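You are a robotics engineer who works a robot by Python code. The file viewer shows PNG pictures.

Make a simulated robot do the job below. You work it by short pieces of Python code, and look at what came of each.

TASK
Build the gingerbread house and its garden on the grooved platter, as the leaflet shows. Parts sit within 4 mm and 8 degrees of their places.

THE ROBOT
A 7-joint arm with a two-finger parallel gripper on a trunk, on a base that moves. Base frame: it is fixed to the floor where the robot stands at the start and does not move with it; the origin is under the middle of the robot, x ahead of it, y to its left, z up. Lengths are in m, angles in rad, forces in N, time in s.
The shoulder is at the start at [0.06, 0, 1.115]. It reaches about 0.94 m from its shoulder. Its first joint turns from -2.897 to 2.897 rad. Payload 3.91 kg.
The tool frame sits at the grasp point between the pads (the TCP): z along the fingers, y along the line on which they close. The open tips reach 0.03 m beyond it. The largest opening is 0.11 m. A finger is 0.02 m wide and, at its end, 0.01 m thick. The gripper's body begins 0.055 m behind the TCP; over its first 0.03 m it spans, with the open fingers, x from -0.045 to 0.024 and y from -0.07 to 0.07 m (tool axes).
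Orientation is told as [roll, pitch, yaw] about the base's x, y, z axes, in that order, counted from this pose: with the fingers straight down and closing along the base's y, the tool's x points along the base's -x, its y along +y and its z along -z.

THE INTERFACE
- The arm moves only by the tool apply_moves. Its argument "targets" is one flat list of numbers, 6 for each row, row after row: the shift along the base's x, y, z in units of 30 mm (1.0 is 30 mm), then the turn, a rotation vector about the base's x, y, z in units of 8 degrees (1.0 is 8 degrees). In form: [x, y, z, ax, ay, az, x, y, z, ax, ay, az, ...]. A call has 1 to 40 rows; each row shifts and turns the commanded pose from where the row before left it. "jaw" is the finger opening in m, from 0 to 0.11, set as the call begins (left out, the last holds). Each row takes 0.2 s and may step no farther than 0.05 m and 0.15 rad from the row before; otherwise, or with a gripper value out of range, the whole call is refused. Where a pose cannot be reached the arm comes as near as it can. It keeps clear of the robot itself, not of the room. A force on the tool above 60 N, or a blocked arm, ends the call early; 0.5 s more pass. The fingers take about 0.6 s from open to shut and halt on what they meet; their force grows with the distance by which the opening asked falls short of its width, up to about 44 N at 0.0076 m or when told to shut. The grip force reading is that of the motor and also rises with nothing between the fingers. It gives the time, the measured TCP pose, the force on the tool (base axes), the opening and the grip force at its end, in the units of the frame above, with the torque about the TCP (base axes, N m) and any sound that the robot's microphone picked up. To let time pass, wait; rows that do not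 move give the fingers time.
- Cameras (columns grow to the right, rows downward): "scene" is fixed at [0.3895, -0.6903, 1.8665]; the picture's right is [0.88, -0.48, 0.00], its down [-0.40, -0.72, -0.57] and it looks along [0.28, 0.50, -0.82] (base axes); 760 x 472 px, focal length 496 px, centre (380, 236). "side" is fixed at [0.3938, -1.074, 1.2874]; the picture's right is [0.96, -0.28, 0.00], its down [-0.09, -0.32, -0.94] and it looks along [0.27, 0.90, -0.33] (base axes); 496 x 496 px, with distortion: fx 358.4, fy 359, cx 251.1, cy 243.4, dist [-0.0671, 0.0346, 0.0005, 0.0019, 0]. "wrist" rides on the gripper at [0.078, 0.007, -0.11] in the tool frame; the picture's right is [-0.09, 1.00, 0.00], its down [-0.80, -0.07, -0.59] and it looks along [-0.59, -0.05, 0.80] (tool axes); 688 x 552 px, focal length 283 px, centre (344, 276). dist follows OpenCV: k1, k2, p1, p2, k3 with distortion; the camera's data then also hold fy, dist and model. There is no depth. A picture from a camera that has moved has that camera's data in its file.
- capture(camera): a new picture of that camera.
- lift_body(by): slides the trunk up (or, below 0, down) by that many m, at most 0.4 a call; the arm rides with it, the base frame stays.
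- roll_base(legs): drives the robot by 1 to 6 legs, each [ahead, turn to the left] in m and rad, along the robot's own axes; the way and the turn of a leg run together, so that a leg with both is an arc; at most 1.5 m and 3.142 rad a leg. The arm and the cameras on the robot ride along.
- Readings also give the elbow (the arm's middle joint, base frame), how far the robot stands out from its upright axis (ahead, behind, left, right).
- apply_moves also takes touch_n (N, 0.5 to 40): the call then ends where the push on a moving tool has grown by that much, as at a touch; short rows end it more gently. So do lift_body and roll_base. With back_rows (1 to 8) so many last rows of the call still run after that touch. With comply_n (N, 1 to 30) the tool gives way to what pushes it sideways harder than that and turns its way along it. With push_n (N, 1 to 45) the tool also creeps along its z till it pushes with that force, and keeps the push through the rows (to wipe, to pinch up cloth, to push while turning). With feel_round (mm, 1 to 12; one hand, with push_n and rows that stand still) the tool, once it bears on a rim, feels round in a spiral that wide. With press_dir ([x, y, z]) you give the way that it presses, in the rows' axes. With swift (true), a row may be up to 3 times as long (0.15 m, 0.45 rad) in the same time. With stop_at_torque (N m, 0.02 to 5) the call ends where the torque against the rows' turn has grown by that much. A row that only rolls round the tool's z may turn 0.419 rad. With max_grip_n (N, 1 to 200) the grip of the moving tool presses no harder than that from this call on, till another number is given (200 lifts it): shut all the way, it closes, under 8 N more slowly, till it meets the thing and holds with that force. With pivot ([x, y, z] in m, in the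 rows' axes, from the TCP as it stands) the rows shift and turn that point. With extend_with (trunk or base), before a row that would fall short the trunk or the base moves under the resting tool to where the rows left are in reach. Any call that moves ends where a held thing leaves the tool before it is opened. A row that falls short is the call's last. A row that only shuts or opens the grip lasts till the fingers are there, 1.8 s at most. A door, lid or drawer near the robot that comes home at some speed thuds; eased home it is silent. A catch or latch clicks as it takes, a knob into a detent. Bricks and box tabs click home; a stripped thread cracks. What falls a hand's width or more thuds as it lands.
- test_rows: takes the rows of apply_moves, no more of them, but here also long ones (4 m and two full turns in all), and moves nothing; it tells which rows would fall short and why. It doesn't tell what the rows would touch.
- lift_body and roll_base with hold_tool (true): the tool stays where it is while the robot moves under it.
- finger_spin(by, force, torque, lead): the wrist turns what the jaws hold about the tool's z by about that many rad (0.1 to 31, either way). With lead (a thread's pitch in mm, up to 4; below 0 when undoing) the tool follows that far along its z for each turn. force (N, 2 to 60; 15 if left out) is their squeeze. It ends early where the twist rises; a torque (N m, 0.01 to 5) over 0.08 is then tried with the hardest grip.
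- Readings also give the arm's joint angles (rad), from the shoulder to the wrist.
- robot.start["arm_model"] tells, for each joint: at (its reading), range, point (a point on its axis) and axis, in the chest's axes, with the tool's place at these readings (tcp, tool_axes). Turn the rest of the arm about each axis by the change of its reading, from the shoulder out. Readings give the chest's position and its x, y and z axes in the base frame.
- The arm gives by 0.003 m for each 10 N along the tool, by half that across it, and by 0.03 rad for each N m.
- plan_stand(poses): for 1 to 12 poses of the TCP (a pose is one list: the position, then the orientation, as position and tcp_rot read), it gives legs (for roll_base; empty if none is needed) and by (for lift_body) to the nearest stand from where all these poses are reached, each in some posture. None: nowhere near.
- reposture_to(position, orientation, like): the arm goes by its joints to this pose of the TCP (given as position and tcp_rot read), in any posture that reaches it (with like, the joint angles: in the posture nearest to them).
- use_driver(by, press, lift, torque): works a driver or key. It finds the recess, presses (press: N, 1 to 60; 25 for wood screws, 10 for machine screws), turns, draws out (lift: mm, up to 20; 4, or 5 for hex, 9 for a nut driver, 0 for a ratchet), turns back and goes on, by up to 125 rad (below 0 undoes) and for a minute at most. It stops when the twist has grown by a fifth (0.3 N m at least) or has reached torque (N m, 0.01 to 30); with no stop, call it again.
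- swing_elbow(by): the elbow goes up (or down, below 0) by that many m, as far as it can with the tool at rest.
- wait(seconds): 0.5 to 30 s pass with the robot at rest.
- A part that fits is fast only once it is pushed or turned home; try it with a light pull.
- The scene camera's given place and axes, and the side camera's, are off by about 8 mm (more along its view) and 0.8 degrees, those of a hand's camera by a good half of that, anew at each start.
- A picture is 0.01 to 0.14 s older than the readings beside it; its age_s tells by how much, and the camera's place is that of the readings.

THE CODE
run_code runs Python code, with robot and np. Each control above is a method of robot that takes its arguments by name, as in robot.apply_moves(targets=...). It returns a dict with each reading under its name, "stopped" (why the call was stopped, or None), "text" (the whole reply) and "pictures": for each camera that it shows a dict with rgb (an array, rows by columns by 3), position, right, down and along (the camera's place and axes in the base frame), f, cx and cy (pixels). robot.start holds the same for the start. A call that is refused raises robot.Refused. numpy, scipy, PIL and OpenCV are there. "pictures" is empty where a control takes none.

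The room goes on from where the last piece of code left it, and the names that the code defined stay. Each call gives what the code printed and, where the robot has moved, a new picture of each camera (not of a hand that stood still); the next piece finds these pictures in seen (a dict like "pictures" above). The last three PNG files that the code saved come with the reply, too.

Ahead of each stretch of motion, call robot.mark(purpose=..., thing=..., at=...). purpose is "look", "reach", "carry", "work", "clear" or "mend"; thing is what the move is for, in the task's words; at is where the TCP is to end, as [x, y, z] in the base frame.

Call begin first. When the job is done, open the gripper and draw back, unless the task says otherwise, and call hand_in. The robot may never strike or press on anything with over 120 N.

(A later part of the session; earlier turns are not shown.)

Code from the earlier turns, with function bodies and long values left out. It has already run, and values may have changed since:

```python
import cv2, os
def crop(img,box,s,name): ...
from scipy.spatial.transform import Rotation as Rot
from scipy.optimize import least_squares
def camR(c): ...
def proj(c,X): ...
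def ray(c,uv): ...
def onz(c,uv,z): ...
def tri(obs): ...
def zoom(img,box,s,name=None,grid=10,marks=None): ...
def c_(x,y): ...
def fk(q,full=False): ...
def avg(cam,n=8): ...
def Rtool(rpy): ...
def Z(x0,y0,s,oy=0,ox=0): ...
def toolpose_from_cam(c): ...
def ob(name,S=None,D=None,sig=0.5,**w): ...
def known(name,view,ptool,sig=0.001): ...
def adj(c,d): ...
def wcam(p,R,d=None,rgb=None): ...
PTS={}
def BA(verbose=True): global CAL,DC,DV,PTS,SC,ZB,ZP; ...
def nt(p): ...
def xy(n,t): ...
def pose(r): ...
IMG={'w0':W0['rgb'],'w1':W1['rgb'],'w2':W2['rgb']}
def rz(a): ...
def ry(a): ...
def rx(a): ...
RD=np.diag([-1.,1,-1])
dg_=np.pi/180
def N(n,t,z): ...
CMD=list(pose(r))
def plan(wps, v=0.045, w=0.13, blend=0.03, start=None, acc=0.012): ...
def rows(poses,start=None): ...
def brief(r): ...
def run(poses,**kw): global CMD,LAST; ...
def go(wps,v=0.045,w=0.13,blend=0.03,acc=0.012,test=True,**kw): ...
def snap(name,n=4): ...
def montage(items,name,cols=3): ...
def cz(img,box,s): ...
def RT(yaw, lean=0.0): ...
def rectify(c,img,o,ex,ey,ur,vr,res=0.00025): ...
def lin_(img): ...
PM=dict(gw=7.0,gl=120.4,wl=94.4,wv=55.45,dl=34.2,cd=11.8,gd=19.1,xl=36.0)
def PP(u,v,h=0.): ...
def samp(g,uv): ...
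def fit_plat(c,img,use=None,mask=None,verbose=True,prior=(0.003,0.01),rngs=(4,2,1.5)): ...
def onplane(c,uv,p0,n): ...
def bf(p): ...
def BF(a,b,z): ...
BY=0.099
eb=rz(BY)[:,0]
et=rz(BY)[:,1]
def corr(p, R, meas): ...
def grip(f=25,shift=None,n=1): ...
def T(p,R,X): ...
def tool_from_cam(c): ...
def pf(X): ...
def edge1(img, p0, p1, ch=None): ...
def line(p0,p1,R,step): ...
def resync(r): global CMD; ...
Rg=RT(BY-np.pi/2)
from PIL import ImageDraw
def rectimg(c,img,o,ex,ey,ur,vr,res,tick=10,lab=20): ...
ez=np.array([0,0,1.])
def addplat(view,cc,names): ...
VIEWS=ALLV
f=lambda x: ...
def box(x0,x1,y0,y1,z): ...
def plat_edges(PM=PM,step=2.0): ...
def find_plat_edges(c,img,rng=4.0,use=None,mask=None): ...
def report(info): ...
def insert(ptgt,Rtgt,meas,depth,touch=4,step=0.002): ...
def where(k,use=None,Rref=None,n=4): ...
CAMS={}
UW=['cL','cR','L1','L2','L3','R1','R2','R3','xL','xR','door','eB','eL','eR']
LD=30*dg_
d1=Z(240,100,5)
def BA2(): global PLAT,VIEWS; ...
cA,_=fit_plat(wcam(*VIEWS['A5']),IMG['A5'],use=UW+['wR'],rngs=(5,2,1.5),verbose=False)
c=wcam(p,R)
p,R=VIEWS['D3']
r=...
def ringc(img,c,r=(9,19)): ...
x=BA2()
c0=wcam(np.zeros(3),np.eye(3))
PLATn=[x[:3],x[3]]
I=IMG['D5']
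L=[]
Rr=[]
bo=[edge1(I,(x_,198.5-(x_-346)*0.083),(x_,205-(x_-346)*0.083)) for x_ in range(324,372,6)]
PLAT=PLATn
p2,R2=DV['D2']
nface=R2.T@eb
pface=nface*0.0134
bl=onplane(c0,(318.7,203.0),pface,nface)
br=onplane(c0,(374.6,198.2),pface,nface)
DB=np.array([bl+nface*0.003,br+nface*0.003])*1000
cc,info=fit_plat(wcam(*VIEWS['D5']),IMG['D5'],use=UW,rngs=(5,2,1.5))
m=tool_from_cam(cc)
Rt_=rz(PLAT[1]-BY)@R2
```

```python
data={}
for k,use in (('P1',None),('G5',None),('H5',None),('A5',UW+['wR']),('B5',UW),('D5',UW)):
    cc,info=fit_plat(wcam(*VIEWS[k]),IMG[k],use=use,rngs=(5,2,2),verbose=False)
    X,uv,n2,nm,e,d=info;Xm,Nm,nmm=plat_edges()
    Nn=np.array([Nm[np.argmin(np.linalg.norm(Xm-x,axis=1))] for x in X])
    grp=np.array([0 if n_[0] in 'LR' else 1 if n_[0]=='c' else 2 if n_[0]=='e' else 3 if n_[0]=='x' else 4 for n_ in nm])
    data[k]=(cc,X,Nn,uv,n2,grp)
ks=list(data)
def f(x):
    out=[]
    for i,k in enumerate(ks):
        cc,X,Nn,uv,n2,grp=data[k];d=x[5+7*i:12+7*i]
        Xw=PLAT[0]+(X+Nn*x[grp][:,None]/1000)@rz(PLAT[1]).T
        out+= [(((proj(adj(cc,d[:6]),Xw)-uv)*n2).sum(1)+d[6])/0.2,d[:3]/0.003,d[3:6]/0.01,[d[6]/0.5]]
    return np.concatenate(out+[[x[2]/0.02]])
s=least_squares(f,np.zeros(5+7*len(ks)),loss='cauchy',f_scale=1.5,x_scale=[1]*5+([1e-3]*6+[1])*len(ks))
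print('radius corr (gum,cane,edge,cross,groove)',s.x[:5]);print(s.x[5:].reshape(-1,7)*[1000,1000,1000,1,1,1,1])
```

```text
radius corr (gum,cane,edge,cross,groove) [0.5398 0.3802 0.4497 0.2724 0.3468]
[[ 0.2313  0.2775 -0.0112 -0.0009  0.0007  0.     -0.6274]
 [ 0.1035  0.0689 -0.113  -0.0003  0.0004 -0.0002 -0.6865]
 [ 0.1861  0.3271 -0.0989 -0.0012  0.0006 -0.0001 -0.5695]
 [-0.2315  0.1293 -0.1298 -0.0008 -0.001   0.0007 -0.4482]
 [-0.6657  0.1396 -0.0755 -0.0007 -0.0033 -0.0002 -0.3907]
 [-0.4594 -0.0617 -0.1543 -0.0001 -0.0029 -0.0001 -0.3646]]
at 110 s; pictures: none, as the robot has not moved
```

```python
PM.update(gd=20.15,cd=12.55,gw=7.65,gl=121.1,wl=95.1,dl=34.9,xl=36.6)
_pe2=plat_edges
def plat_edges(PM=PM,step=2.0):
    X,Nn,nm=_pe2(PM,step);e=np.array([n[0]=='e' for n in nm]);X=X+Nn*e[:,None]*0.00043;return X,Nn,nm
cc,info=fit_plat(wcam(*VIEWS['D5']),IMG['D5'],use=UW,rngs=(5,2,1.5));m=tool_from_cam(cc);report(info)
print(pf(m[0]),pf(T(*m,DB)));print(Rot.from_matrix(Rt_@m[1].T).as_rotvec())
mid=DB.mean(0);pt_=PP(-68,0,8)-Rt_@mid/1000
r=insert(pt_,Rt_,m,0.027)
m=where('D6',UW,Rt_);print(pf(T(*m,DB)));zoom(IMG['D6'],(280,170,420,335),6,'a.png')
```

```text
platter fit n 367 mad px 0.081 dpos mm [-0.5126 -0.0334  0.5397] drot [ 0.0014 -0.     -0.    ] bias -0.36 ['L2', 'L3', 'R2', 'R3', 'cL', 'cR', 'door', 'eB', 'eL', 'eR', 'xL', 'xR']
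{'L2': (22, -0.17), 'L3': (31, -0.0), 'R2': (31, -0.11), 'R3': (31, -0.01), 'cL': (19, -0.04), 'cR': (19, 0.01), 'door': (3, 0.03), 'eB': (11, -0.07), 'eL': (41, -0.01), 'eR': (51, 0.02), 'xL': (52, 0.12), 'xR': (56, 0.2)}
[[-90.2917   1.3488  68.7977]] [[-74.1404 -16.0122  14.6807]
 [-74.1681  17.3696  14.611 ]]
[ 0.0022 -0.0051 -0.0008]
t 112.5 p [0.622  0.2714 0.9298] rpy [0.007, -0.53, -0.085] F [-1.2, 0.4, 0.9] T [0.01, -0.02, 0.02] w 0.0332 16.8 err [0. 0. 0.] [0. 0. 0.] q [-1.506, 1.091, -0.84, 1.63, 0.463, 0.487, 0.93] stop stopped in row 10: the force on the tool changed by as much as was asked; the commanded pose now lies on the row's line, as far along as the tool got
   ["stopped in row 10: the force on the tool changed by as much as was asked; the commanded pose now lies on the row's line, as far along as the tool got"]
D6 n 330 mad 0.1 d [-1.2074 -0.2586 -0.0646] tool in platter [-82.6203  -1.0328  54.3733] [0.005  0.0004 0.0009]
[[-66.2476 -17.9856   0.1934]
 [-66.2772  15.3957   0.3747]]
at 112 s; pictures: scene, wrist, side, a.png
```

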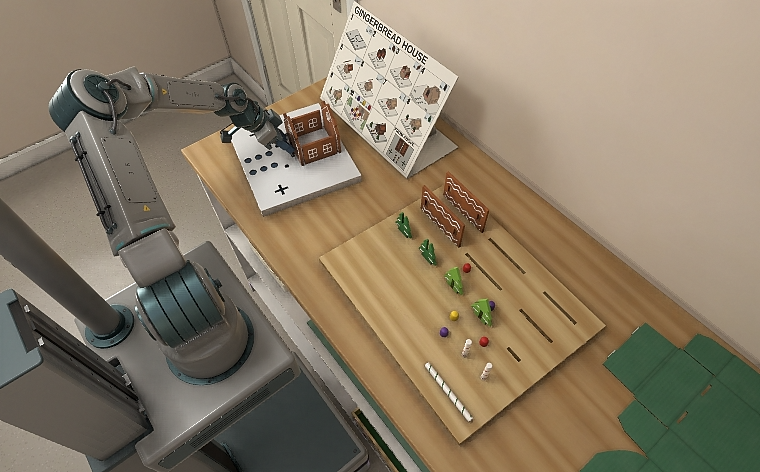

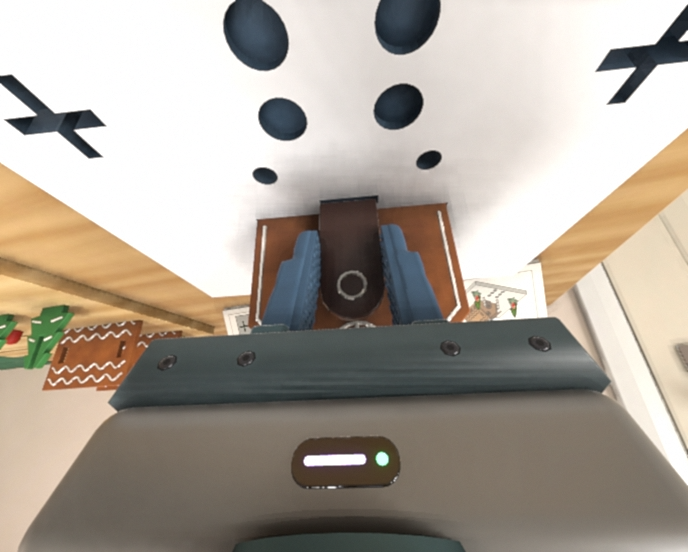

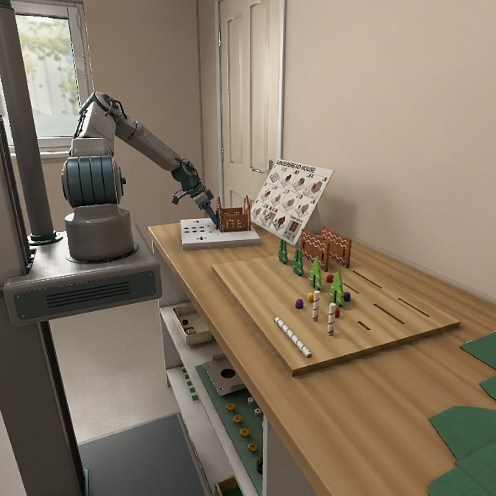

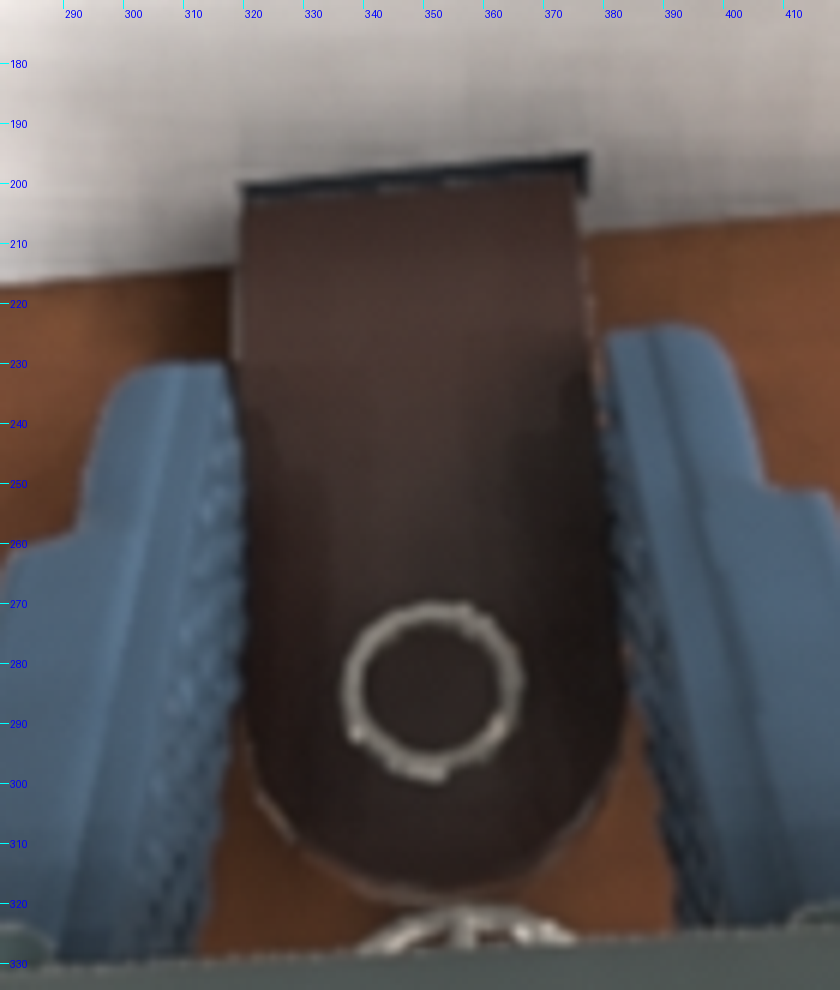

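```python
def nudge(d,n=2,R=None):
    p=CMD[0]+rz(PLAT[1])@np.array(d)/1000;R=CMD[1] if R is None else R
    return run([(CMD[0]+(p-CMD[0])*(k+1)/n,R) for k in range(n)])
r=nudge([-1.7,1.3,0.8])
m=where('D7',UW,Rt_);e=pf(T(*m,DB)).mean(0);print(pf(T(*m,DB)))
if abs(e[0]+68)<0.65 and abs(e[1])<0.7:
    r=run(line(CMD[0],CMD[0]-[0,0,0.02],CMD[1],0.002),touch_n=4)
    m=where('D8',UW,Rt_);print(pf(T(*m,DB)))
```

```text
t 113.1 p [0.6186 0.2736 0.9301] rpy [0.007, -0.53, -0.085] F [-0.8, -0.9, -0.6] T [-0.02, 0.0, 0.03] w 0.0332 17.0 err [-1.8088  0.7689 -0.5   ] [0. 0. 0.] q [-1.51, 1.093, -0.84, 1.628, 0.463, 0.49, 0.934] stop None
D7 n 342 mad 0.08 d [ 0.4648 -1.2782 -0.7928] tool in platter [-84.4687   0.0037  53.8712] [0.0051 0.001  0.0008]
[[-68.1292 -16.9446  -0.3201]
 [-68.1565  16.4367  -0.1354]]
t 115.9 p [0.6201 0.2723 0.913 ] rpy [0.007, -0.53, -0.085] F [0.3, 0.5, 1.2] T [-0.06, -0.04, -0.03] w 0.0332 16.7 err [0. 0. 0.] [0. 0. 0.] q [-1.501, 1.121, -0.824, 1.618, 0.469, 0.473, 0.942] stop stopped in row 11: the force on the tool changed by as much as was asked; the commanded pose now lies on the row's line, as far along as the tool got
   ["stopped in row 11: the force on the tool changed by as much as was asked; the commanded pose now lies on the row's line, as far along as the tool got"]
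D8 n 324 mad 0.09 d [-0.9887  0.7021  0.6475] tool in platter [-84.4243   0.5851  38.3408] [0.0037 0.0001 0.0006]
[[-68.0347 -16.4429 -15.8104]
 [-68.0554  16.9387 -15.6727]]
at 116 s; pictures: scene, wrist, side
```

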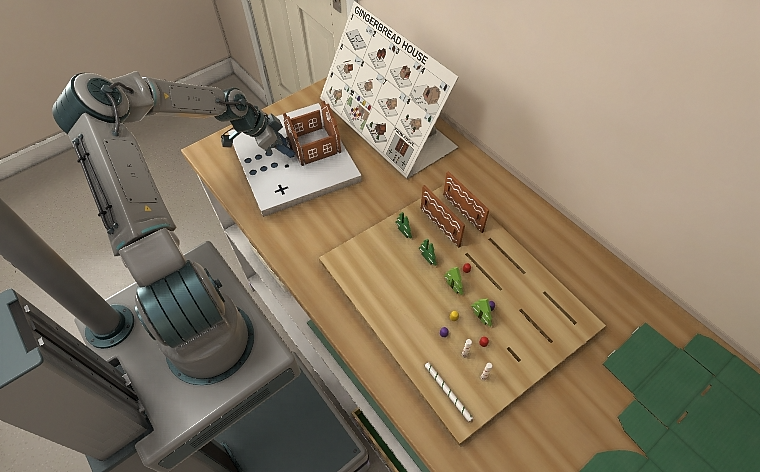

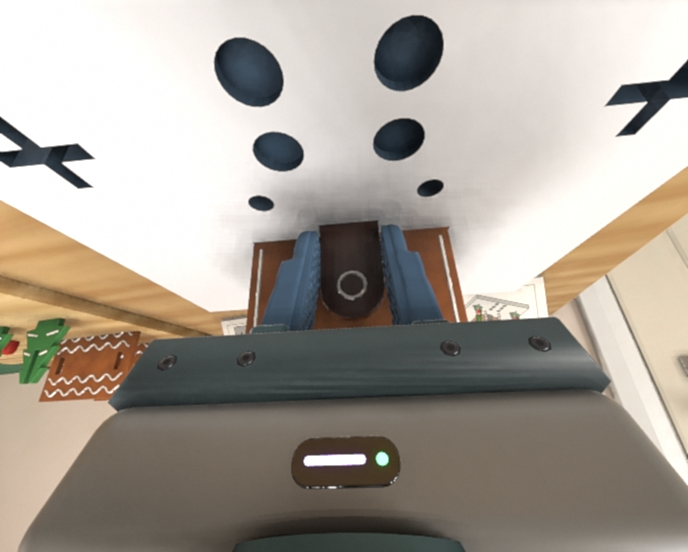

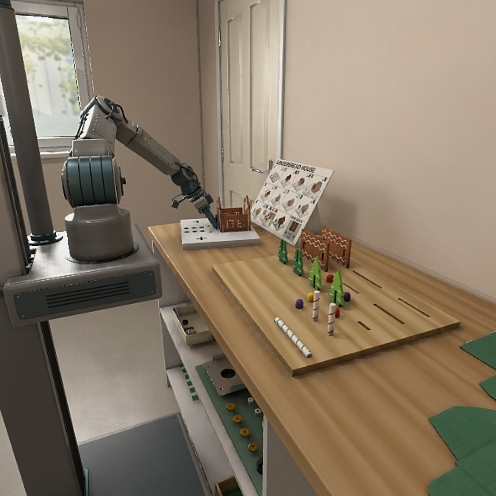

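```python
print('yellow2',bf(tri([(cA,(100,415)),(CAMS['A6'],(83,434))])[0]),bf(onz(cA,(100,415),0.874)),bf(onz(CAMS['A6'],(83,434),0.874)))
robot.mark(purpose="clear",thing="door",at=list(CMD[0]-CMD[1][:,2]*0.06))
r=run([(CMD[0],CMD[1])]*2,jaw=0.046)
rP=BF(915.3,-225,957)
robot.mark(purpose="reach",thing="first roof panel",at=list(rP))
r=go([(CMD[0]-CMD[1][:,2]*0.075,CMD[1]),(PP(-110,-150,185),RT(-0.5,15*dg_)),(BF(850,-170,1050),RT(BY-1.45)),(rP+[0,0,0.055],Rg)],blend=[0.03,0.08,0.05])
snap('R1',6);zoom(IMG['R1'],(130,0,460,340),4,'a.png',grid=10)
```

```text
yellow2 [ 932.1763 -162.7135  881.786 ] [ 944.726  -179.1985  874.    ] [ 943.48   -182.8538  874.    ]
t 116.6 p [0.6199 0.2727 0.9127] rpy [0.004, -0.53, -0.085] F [0.4, 0.2, -0.9] T [-0.01, 0.0, 0.03] w 0.0461 0.1 err [-0.2  0.4 -0.3] [-0.0026  0.0002 -0.0015] q [-1.501, 1.121, -0.824, 1.618, 0.469, 0.473, 0.942] stop None
   ['mean force: [-0.2, -0.12, 0.11]']
t 120.8 p [ 0.9322 -0.1342  1.0114] rpy [-0.005, 0.005, -1.476] F [-0.6, -0.5, -0.3] T [0.03, -0.01, -0.03] w 0.0461 0.0 err [-0.8569 -0.7685 -0.6   ] [ 0.0045  0.0055 -0.0042] q [-0.356, 1.134, -0.887, 1.054, 0.827, 1.281, 1.206] stop None
at 121 s; pictures: scene, wrist, side, a.png
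```

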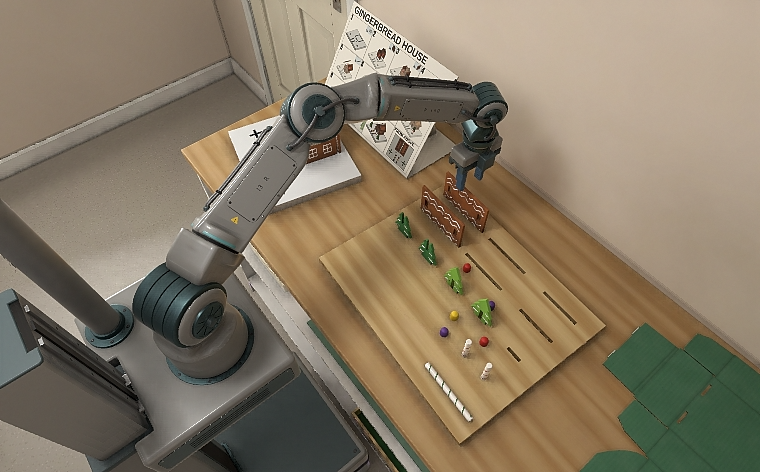

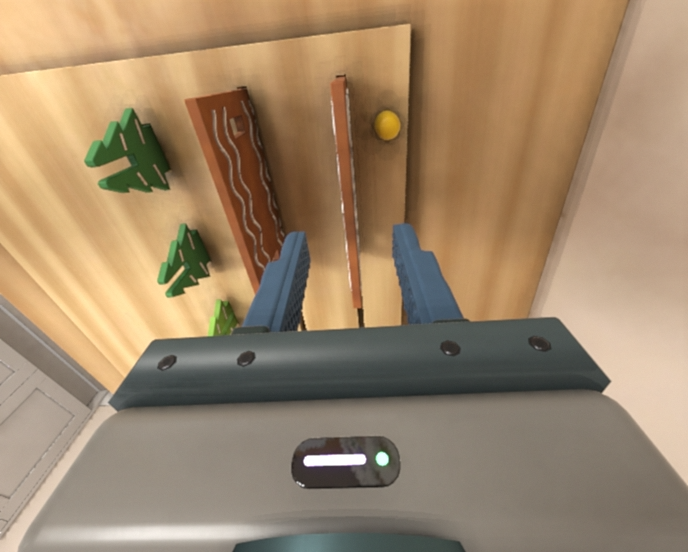

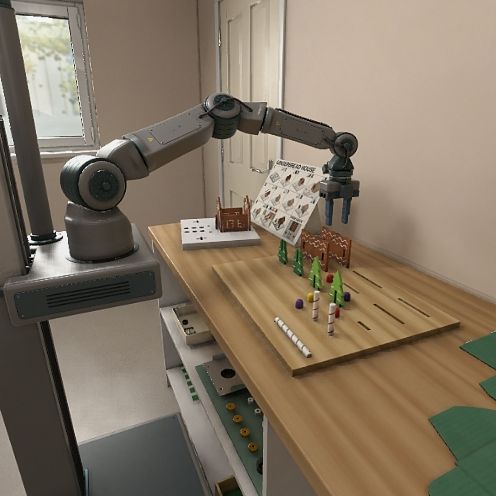

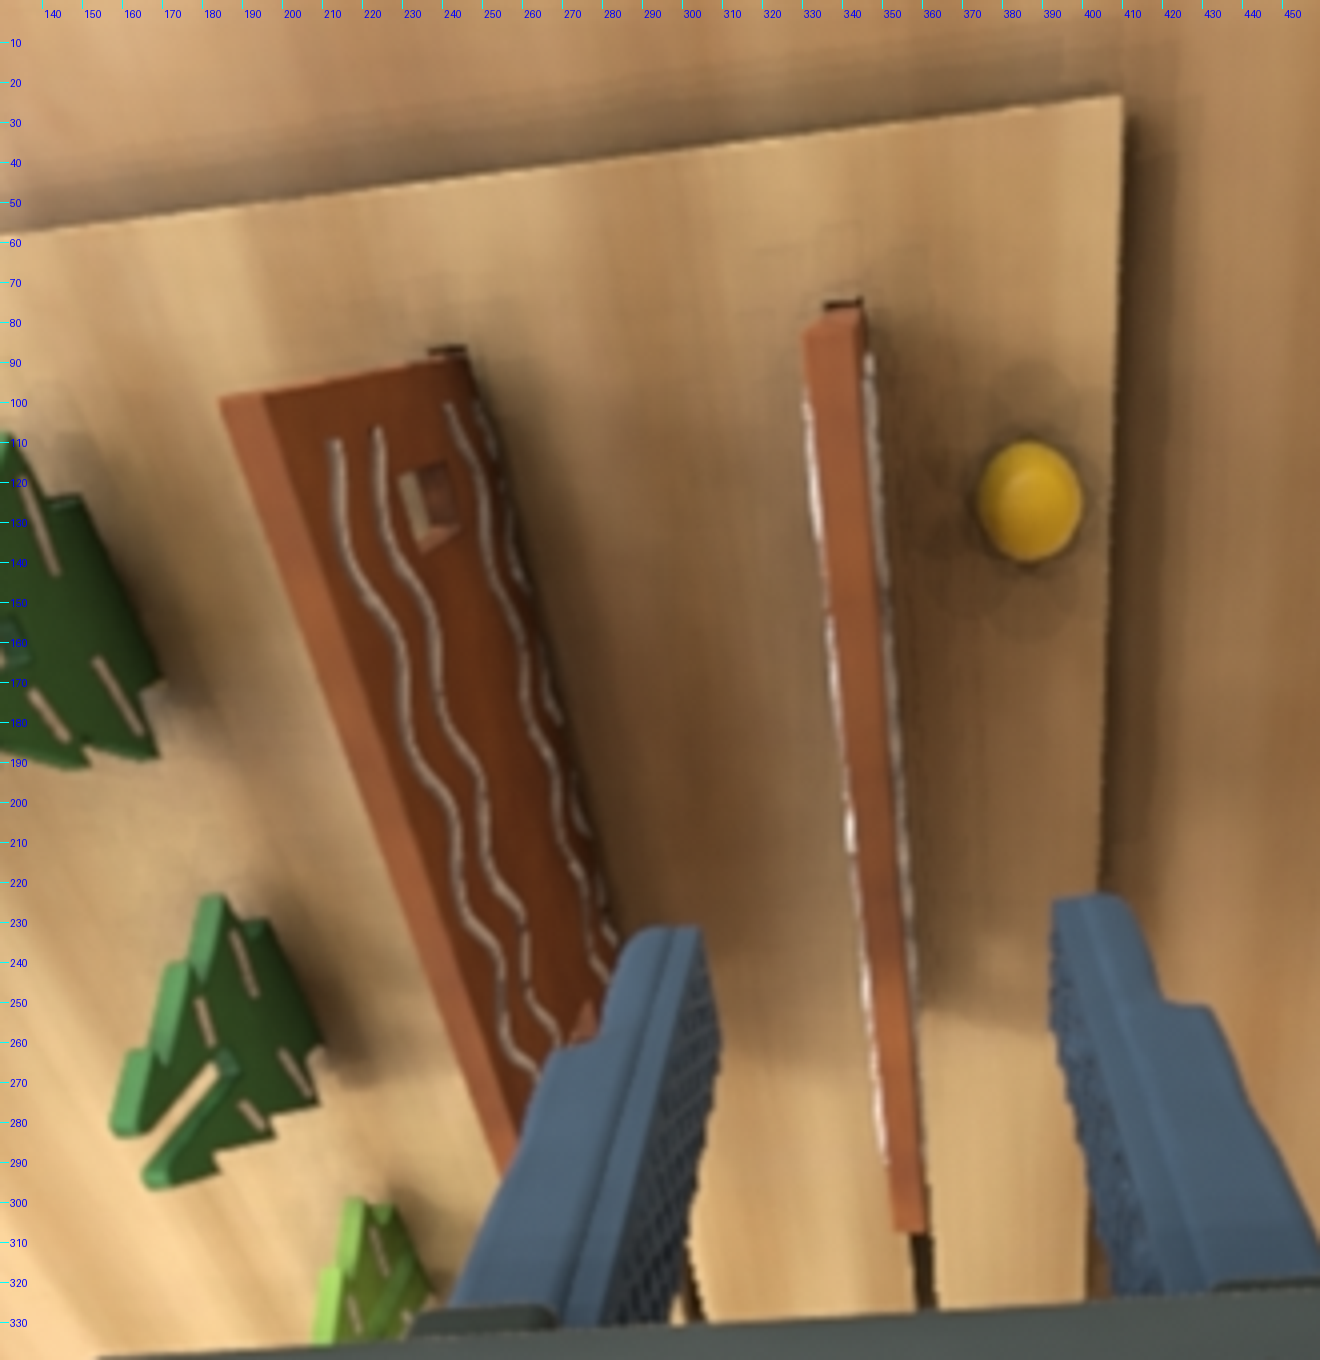

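```python
r1=Z(130,0,4);p,R=VIEWS['R1'];c=wcam(p,R)
for XY,z in [((843,299),ZB),((447,346),ZB),((832,325),0.953),((910,1232),0.953),((243,396),0.953),((1122,95),ZB),((1030,501),0.8735)]: print(bf(onz(c,r1(*XY),z)))
print(bf(p))
aB=bf(onz(c,r1(447,346),ZB))[0]+3
montage([rectimg(c,IMG['R1'],BF(aB,0,0),-et,ez,(140,215),(855,965),0.12,tick=5,lab=10),rectimg(wcam(*VIEWS['H2']),IMG['H2'],BF(842.7,0,0),-et,ez,(235,310),(855,965),0.12,tick=5,lab=10)],'a.png',2)
```

```text
[ 913.4627 -149.4741  864.7716]
[ 838.4167 -149.7459  864.7716]
[ 914.2324 -150.8775  953.    ]
[ 913.8966 -300.5017  953.    ]
[ 839.2612 -151.3544  953.    ]
[ 963.1666 -125.935   864.7716]
[ 946.5986 -184.466   873.5   ]
[ 914.3714 -225.68   1011.4   ]
at 121 s; pictures: a.png
```

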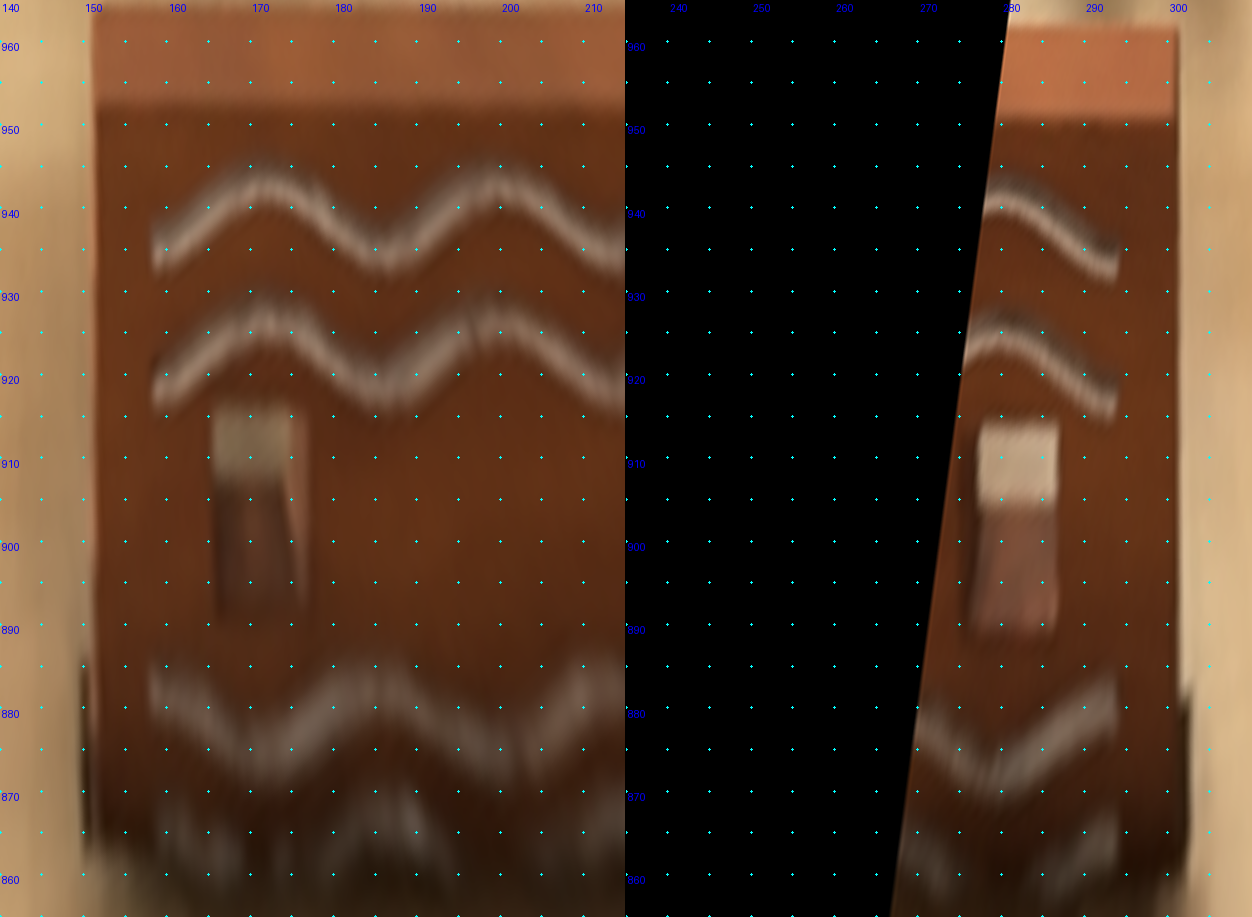

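```python
tg=BF(914.1,-226.0,954.5)
pc,Rc=corr(tg,Rg,(p,R))
r=go([(pc+[0,0,0.032],Rc),(pc,Rc)],v=0.02,acc=0.008,blend=0.01,jaw=0.026)
snap('R2',4);zoom(IMG['R2'],(280,40,430,335),4,'a.png')
```

```text
t 122.5 p [ 0.9322 -0.1341  0.9562] rpy [-0.002, -0.006, -1.469] F [0.2, -0.1, -0.1] T [0.01, -0.03, 0.04] w 0.0265 0.1 err [-0.6184 -0.3232  1.1   ] [-0.0017  0.0068 -0.0014] q [-0.365, 1.21, -0.876, 1.087, 0.876, 1.197, 1.173] stop None
at 122 s; pictures: scene, wrist, side, a.png
```

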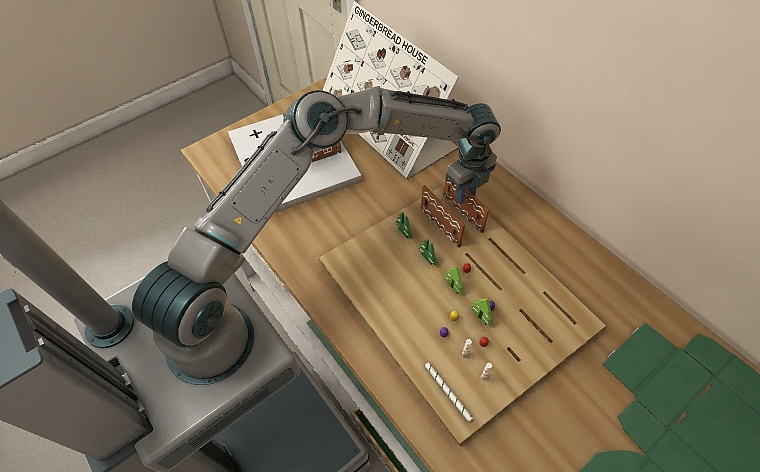

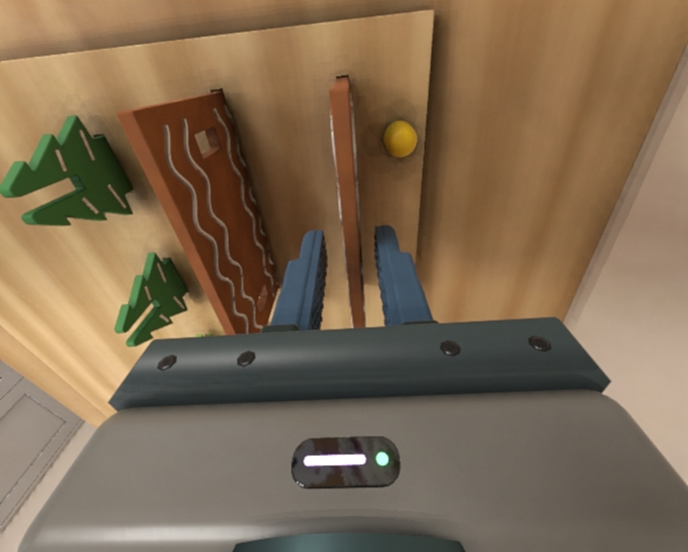

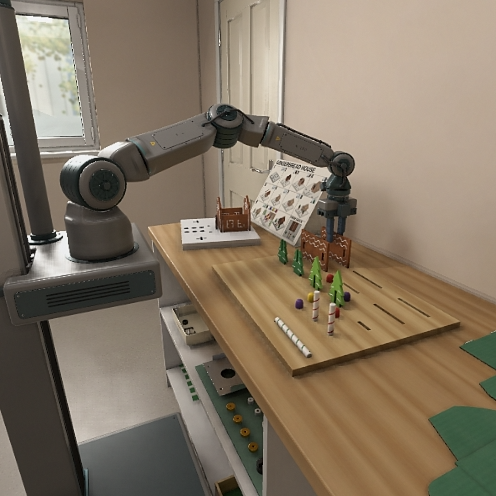

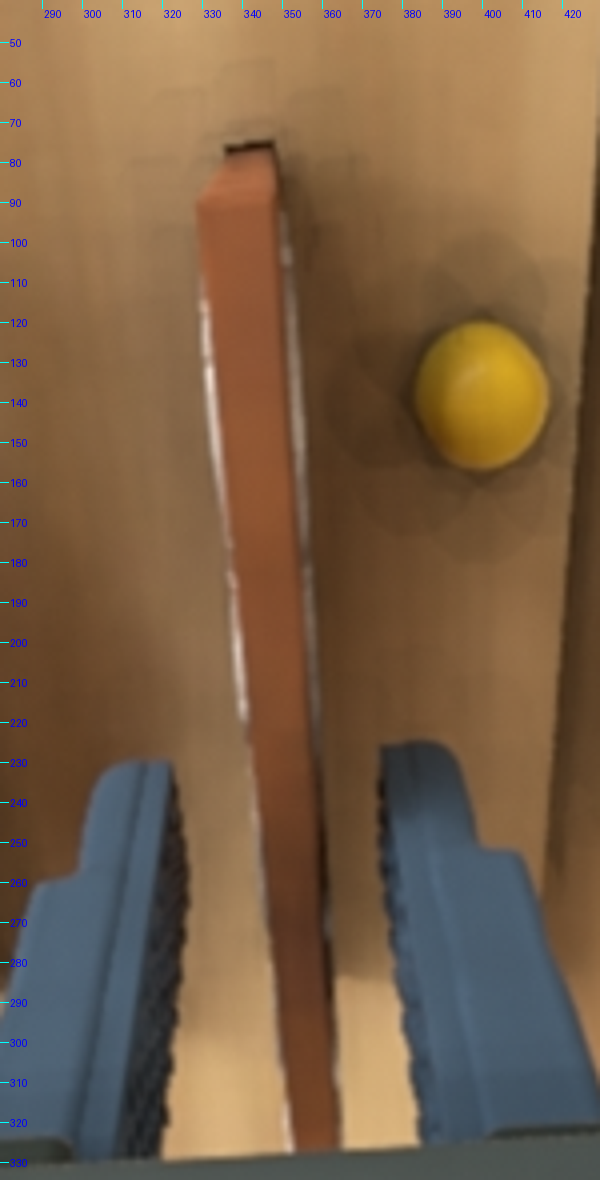

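```python
p,R=VIEWS['R2'];c=wcam(p,R)
n_=(onz(c,(338.8,90.5),0.9523)-p)@R;f_=(onz(c,(358.7,326),0.9523)-p)@R;print(n_*1000,f_*1000)
sl=(n_[1]-f_[1])/(n_[0]-f_[0]);y0=n_[1]-sl*n_[0];print(sl,y0)
pc=CMD[0]+CMD[1][:,1]*y0;Rc=CMD[1]@rz(sl*0.7)
r=run([(pc,Rc)]*5,jaw=0.0,max_grip_n=35)
snap('R3',3)
APX=129.0;q2=np.sqrt(.5)
def SL(side,u,s,m): return PP(u,side*(s+m)*q2,APX+(m-s)*q2)
RL=rz(PLAT[1])@rx(45*dg_)@RD
if 0.002<r['width']<0.009:
    robot.mark(purpose="carry",thing="first roof panel",at=list(SL(1,0,-2.6,3.2)))
    r=go([(CMD[0]+[0,0,0.12],CMD[1]),(BF(800,-100,1110),rz(-0.6)@rx(15*dg_)@RD),(PP(0,-90,260),rz(PLAT[1])@rx(40*dg_)@RD),(SL(1,0,-2.6,80),RL),(SL(1,0,-2.6,23),RL)],v=0.04,blend=[0.025,0.06,0.05,0.025],acc=0.008)
    if r: 
        m=where('R5',['cL','cR','L1','L2','L3','R1','R2','R3','xL','eL','eF','eB'],RL,6);montage([zoom(IMG['R3'],(280,40,430,335),4),zoom(IMG['R5'],(200,40,430,335),4)],'a.png',2)
```

```text
[73.5625  1.7232  3.4553] [-39.3829   1.8122   4.1328]
-0.0007878269496895896 0.001781194517268325
t 123.6 p [ 0.9336 -0.1324  0.9561] rpy [-0.002, -0.006, -1.469] F [-0.3, 0.2, 0.2] T [-0.03, -0.01, -0.05] w 0.0062 42.0 err [-0.9901  1.1933  0.9911] [-0.0017  0.0068 -0.002 ] q [-0.361, 1.215, -0.874, 1.07, 0.874, 1.203, 1.18] stop None
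   ['mean force: [0.03, 0.08, 0.22]']
t 129.2 p [0.702  0.28   1.0235] rpy [0.778, 0.0, -0.078] F [-1.3, -0.5, -0.4] T [-0.02, 0.02, 0.02] w 0.006 42.6 err [-2.3348 -0.0925  1.1722] [-0.0074  0.0006  0.0016] q [-0.728, 0.77, -0.257, 1.656, 1.501, 0.668, -0.407] stop None
R5 n 91 mad 0.08 d [0.2933 0.2755 0.5063] tool in platter [ -1.9425  14.4889 148.9254] [-0.0055  0.0004  0.0002]
at 129 s; pictures: scene, wrist, side, a.png
```

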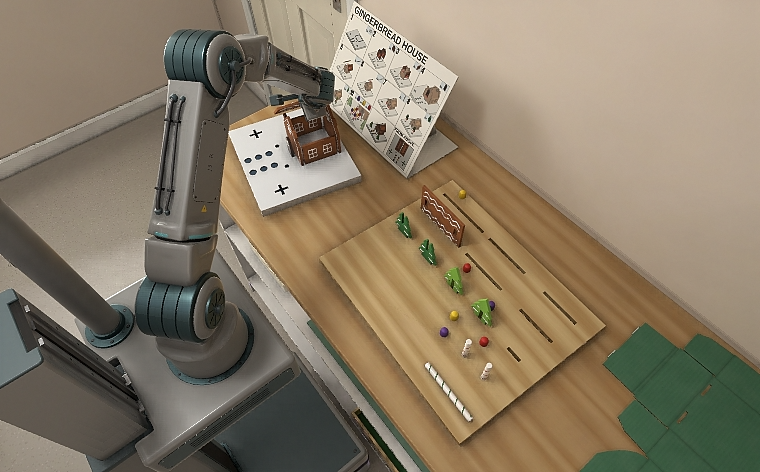

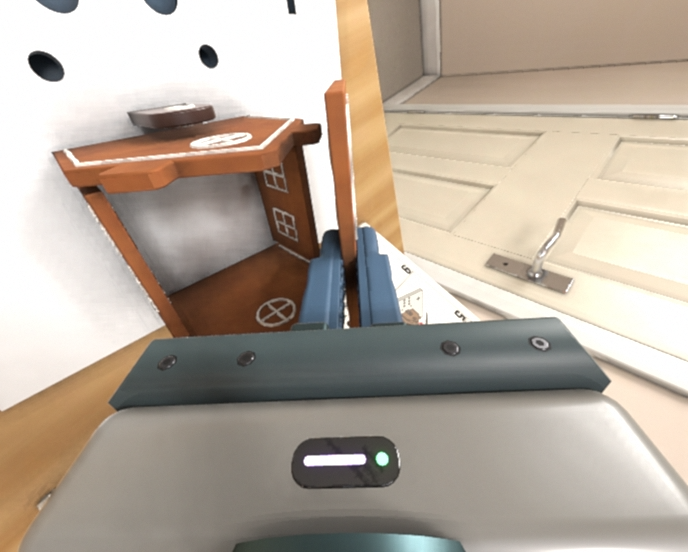

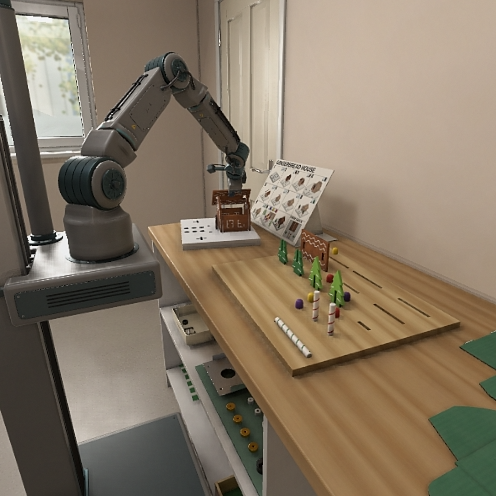

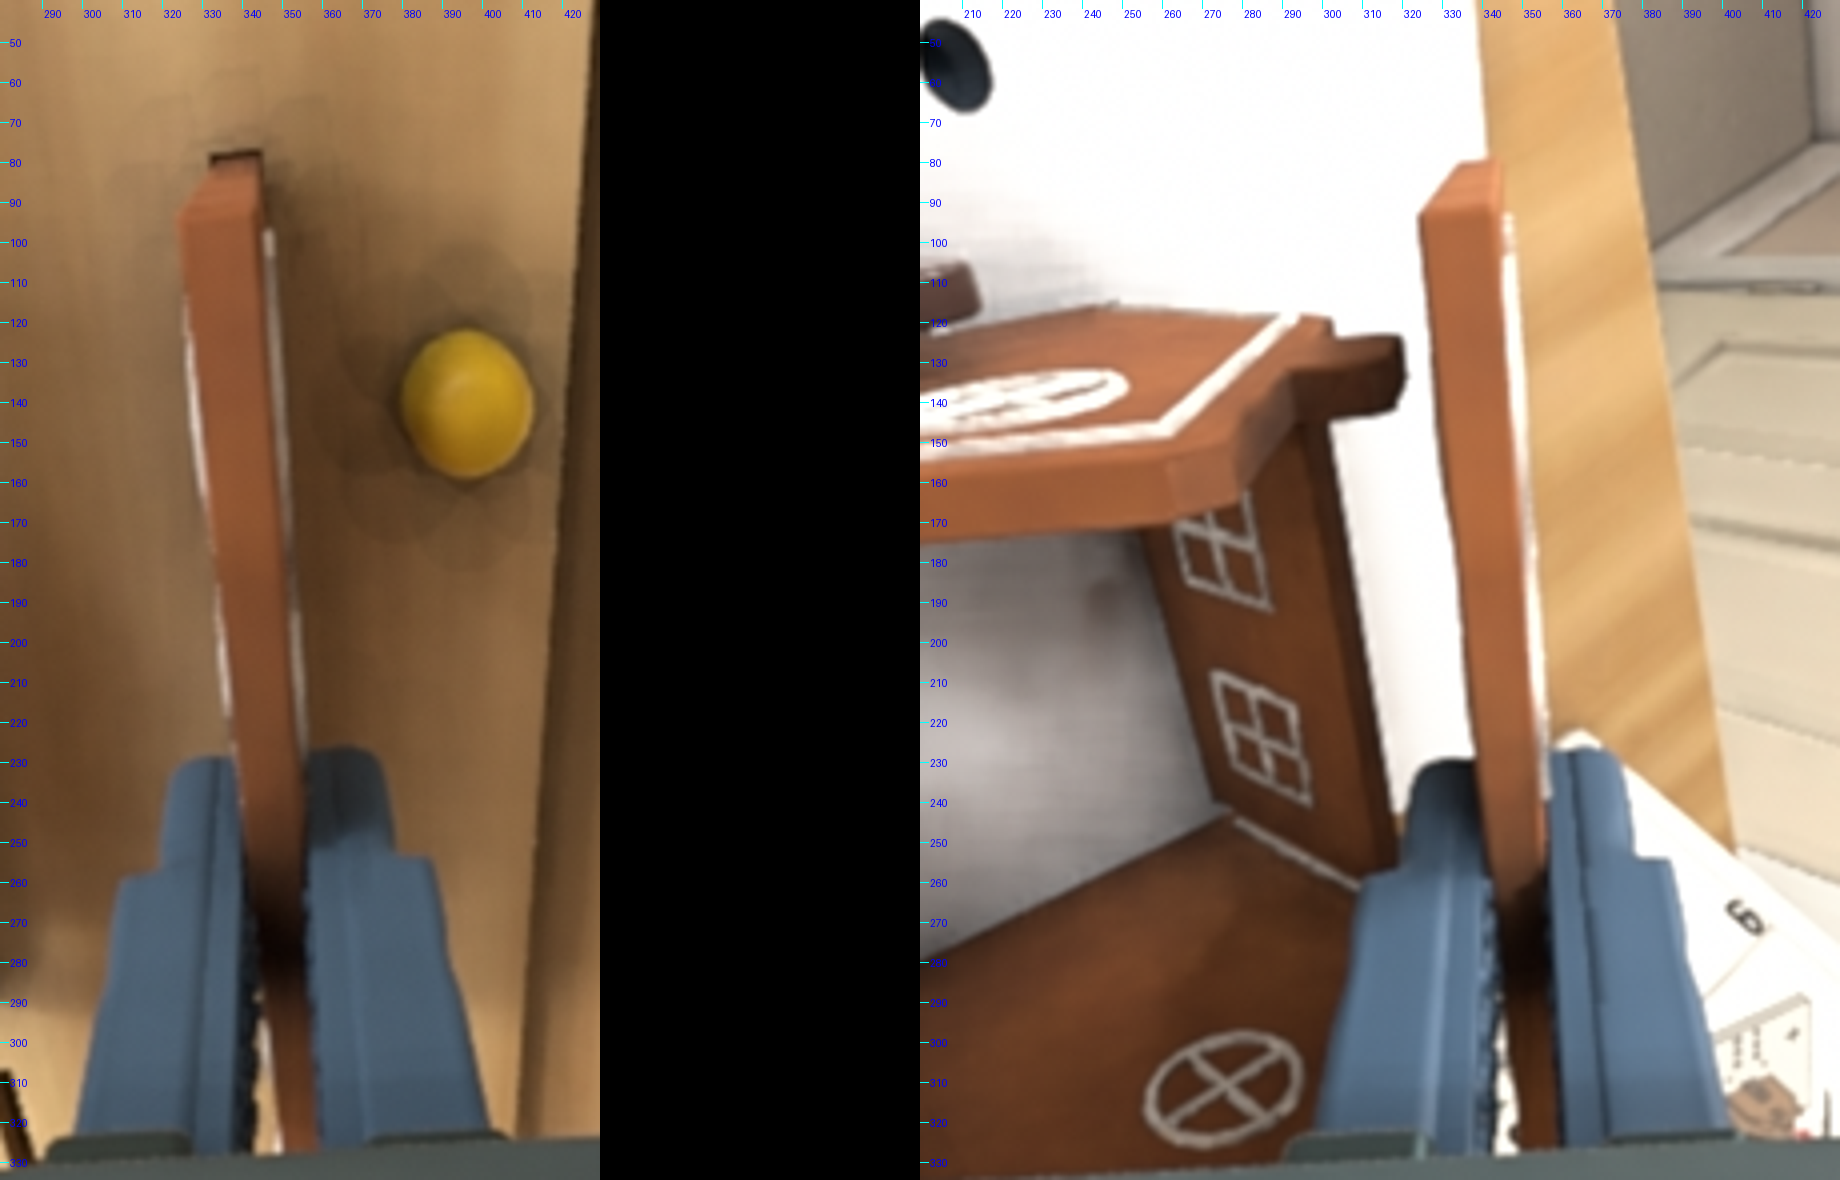

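```python
cc=CAMS['R5'];r5=Z(200,40,4,0,920)
def sm(X,side=1):
    q=pf(X);return np.c_[q[:,0],(side*q[:,1]-q[:,2]+APX)*q2,(side*q[:,1]+q[:,2]-APX)*q2]
print('tool',sm(m[0]))
tn=onz(c0,(334.3,92.3),0.0038)*1000;bn=onz(c0,(339.3,79.4),0.1016)*1000;print(tn,bn)
# gable outline overlay
def gab(u): 
    pts=[PP(u,59.5,0),PP(u,59.5,69.5),SL(1,u,60.5,0),SL(1,u,59.5,12),SL(1,u,38.6,12),SL(1,u,38.6,0),PP(u,3.3,125.7),PP(u,-3.3,125.7),SL(-1,u,38.6,0),SL(-1,u,38.6,12),SL(-1,u,59.5,12),SL(-1,u,60.5,0),PP(u,-59.5,69.5),PP(u,-59.5,0)]
    return np.array(pts)
def overlay(img,c,polys,box,s,name=None):
    im=zoom(img,box,s);d=ImageDraw.Draw(im)
    for P_ in polys:
        uv=proj(c,P_);d.line([((u-box[0]+.5)*s,(v-box[1]+.5)*s) for u,v in uv],fill=(0,255,255),width=1)
    if name: im.save(name)
    return im
overlay(IMG['R5'],cc,[gab(-58.1),gab(-51.9),gab(51.9)],(40,90,340,340),5,'a.png')
```

```text
tool [[-1.9425 -3.8442 24.3346]]
[73.1746  0.166   3.8   ] [ 73.7371  -0.3315 101.6   ]
at 129 s; pictures: a.png
```

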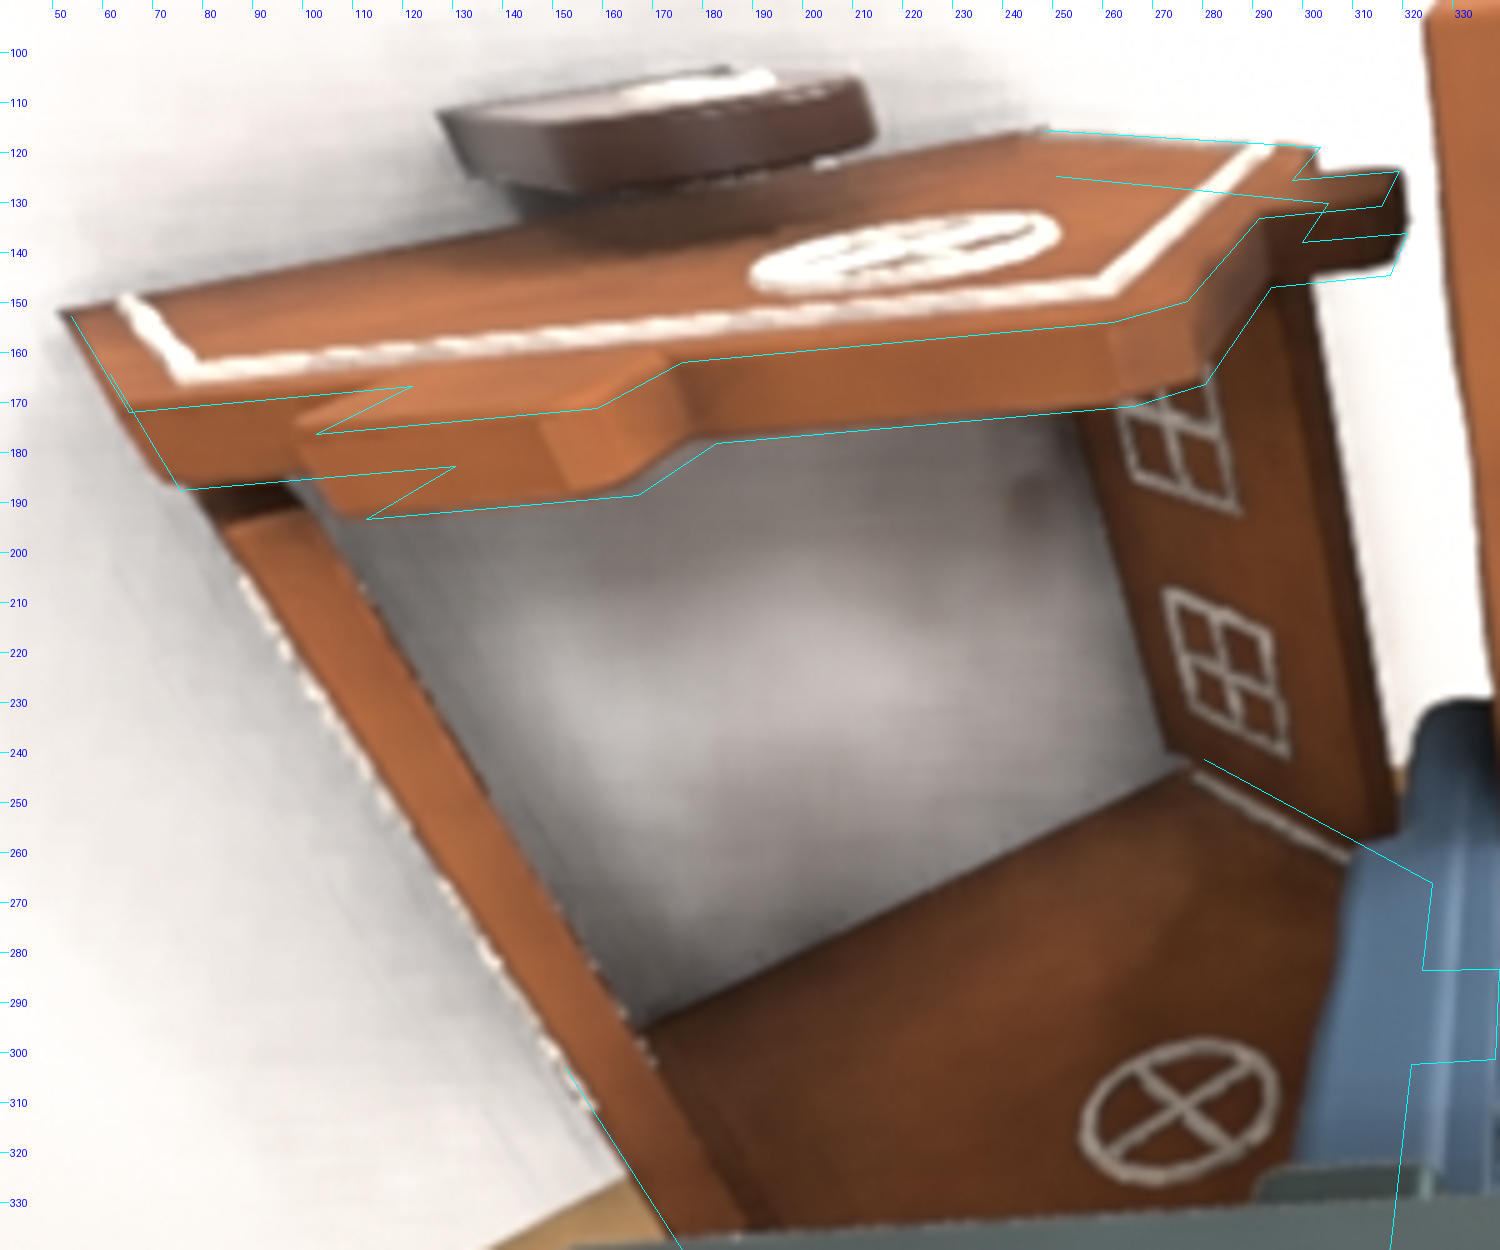

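```python
nL=rz(PLAT[1])@np.array([0,q2,q2]);dL=rz(PLAT[1])@np.array([0,q2,-q2])
pc,Rc=corr(SL(1,-1.9,-2.9,20),RL,m)
ps=line(CMD[0],pc,Rc,0.003)+line(pc,pc-nL*0.021,Rc,0.002)
r=run(ps,touch_n=3)
m=where('R6',['cL','cR','L1','L2','L3','R1','R2','R3','xL','eL','eF','eB'],RL,4);print(sm(m[0]))
zoom(IMG['R6'],(200,40,430,335),4,'a.png')
```

```text
t 132.4 p [0.7013 0.267  1.0082] rpy [0.787, -0.001, -0.079] F [0.1, 0.9, 0.1] T [0.02, 0.0, -0.01] w 0.006 42.7 err [0. 0. 0.] [0. 0. 0.] q [-0.696, 0.777, -0.232, 1.702, 1.567, 0.665, -0.513] stop stopped in row 13: the force on the tool changed by as much as was asked; the commanded pose now lies on the row's line, as far along as the tool got
   ["stopped in row 13: the force on the tool changed by as much as was asked; the commanded pose now lies on the row's line, as far along as the tool got"]
R6 n 112 mad 0.06 d [-0.2332 -0.4705 -0.2376] tool in platter [ -2.0127   0.6526 132.9093] [ 0.0025 -0.0024 -0.0004]
[[-2.0127 -2.3028  3.2257]]
at 132 s; pictures: scene, wrist, side, a.png
```

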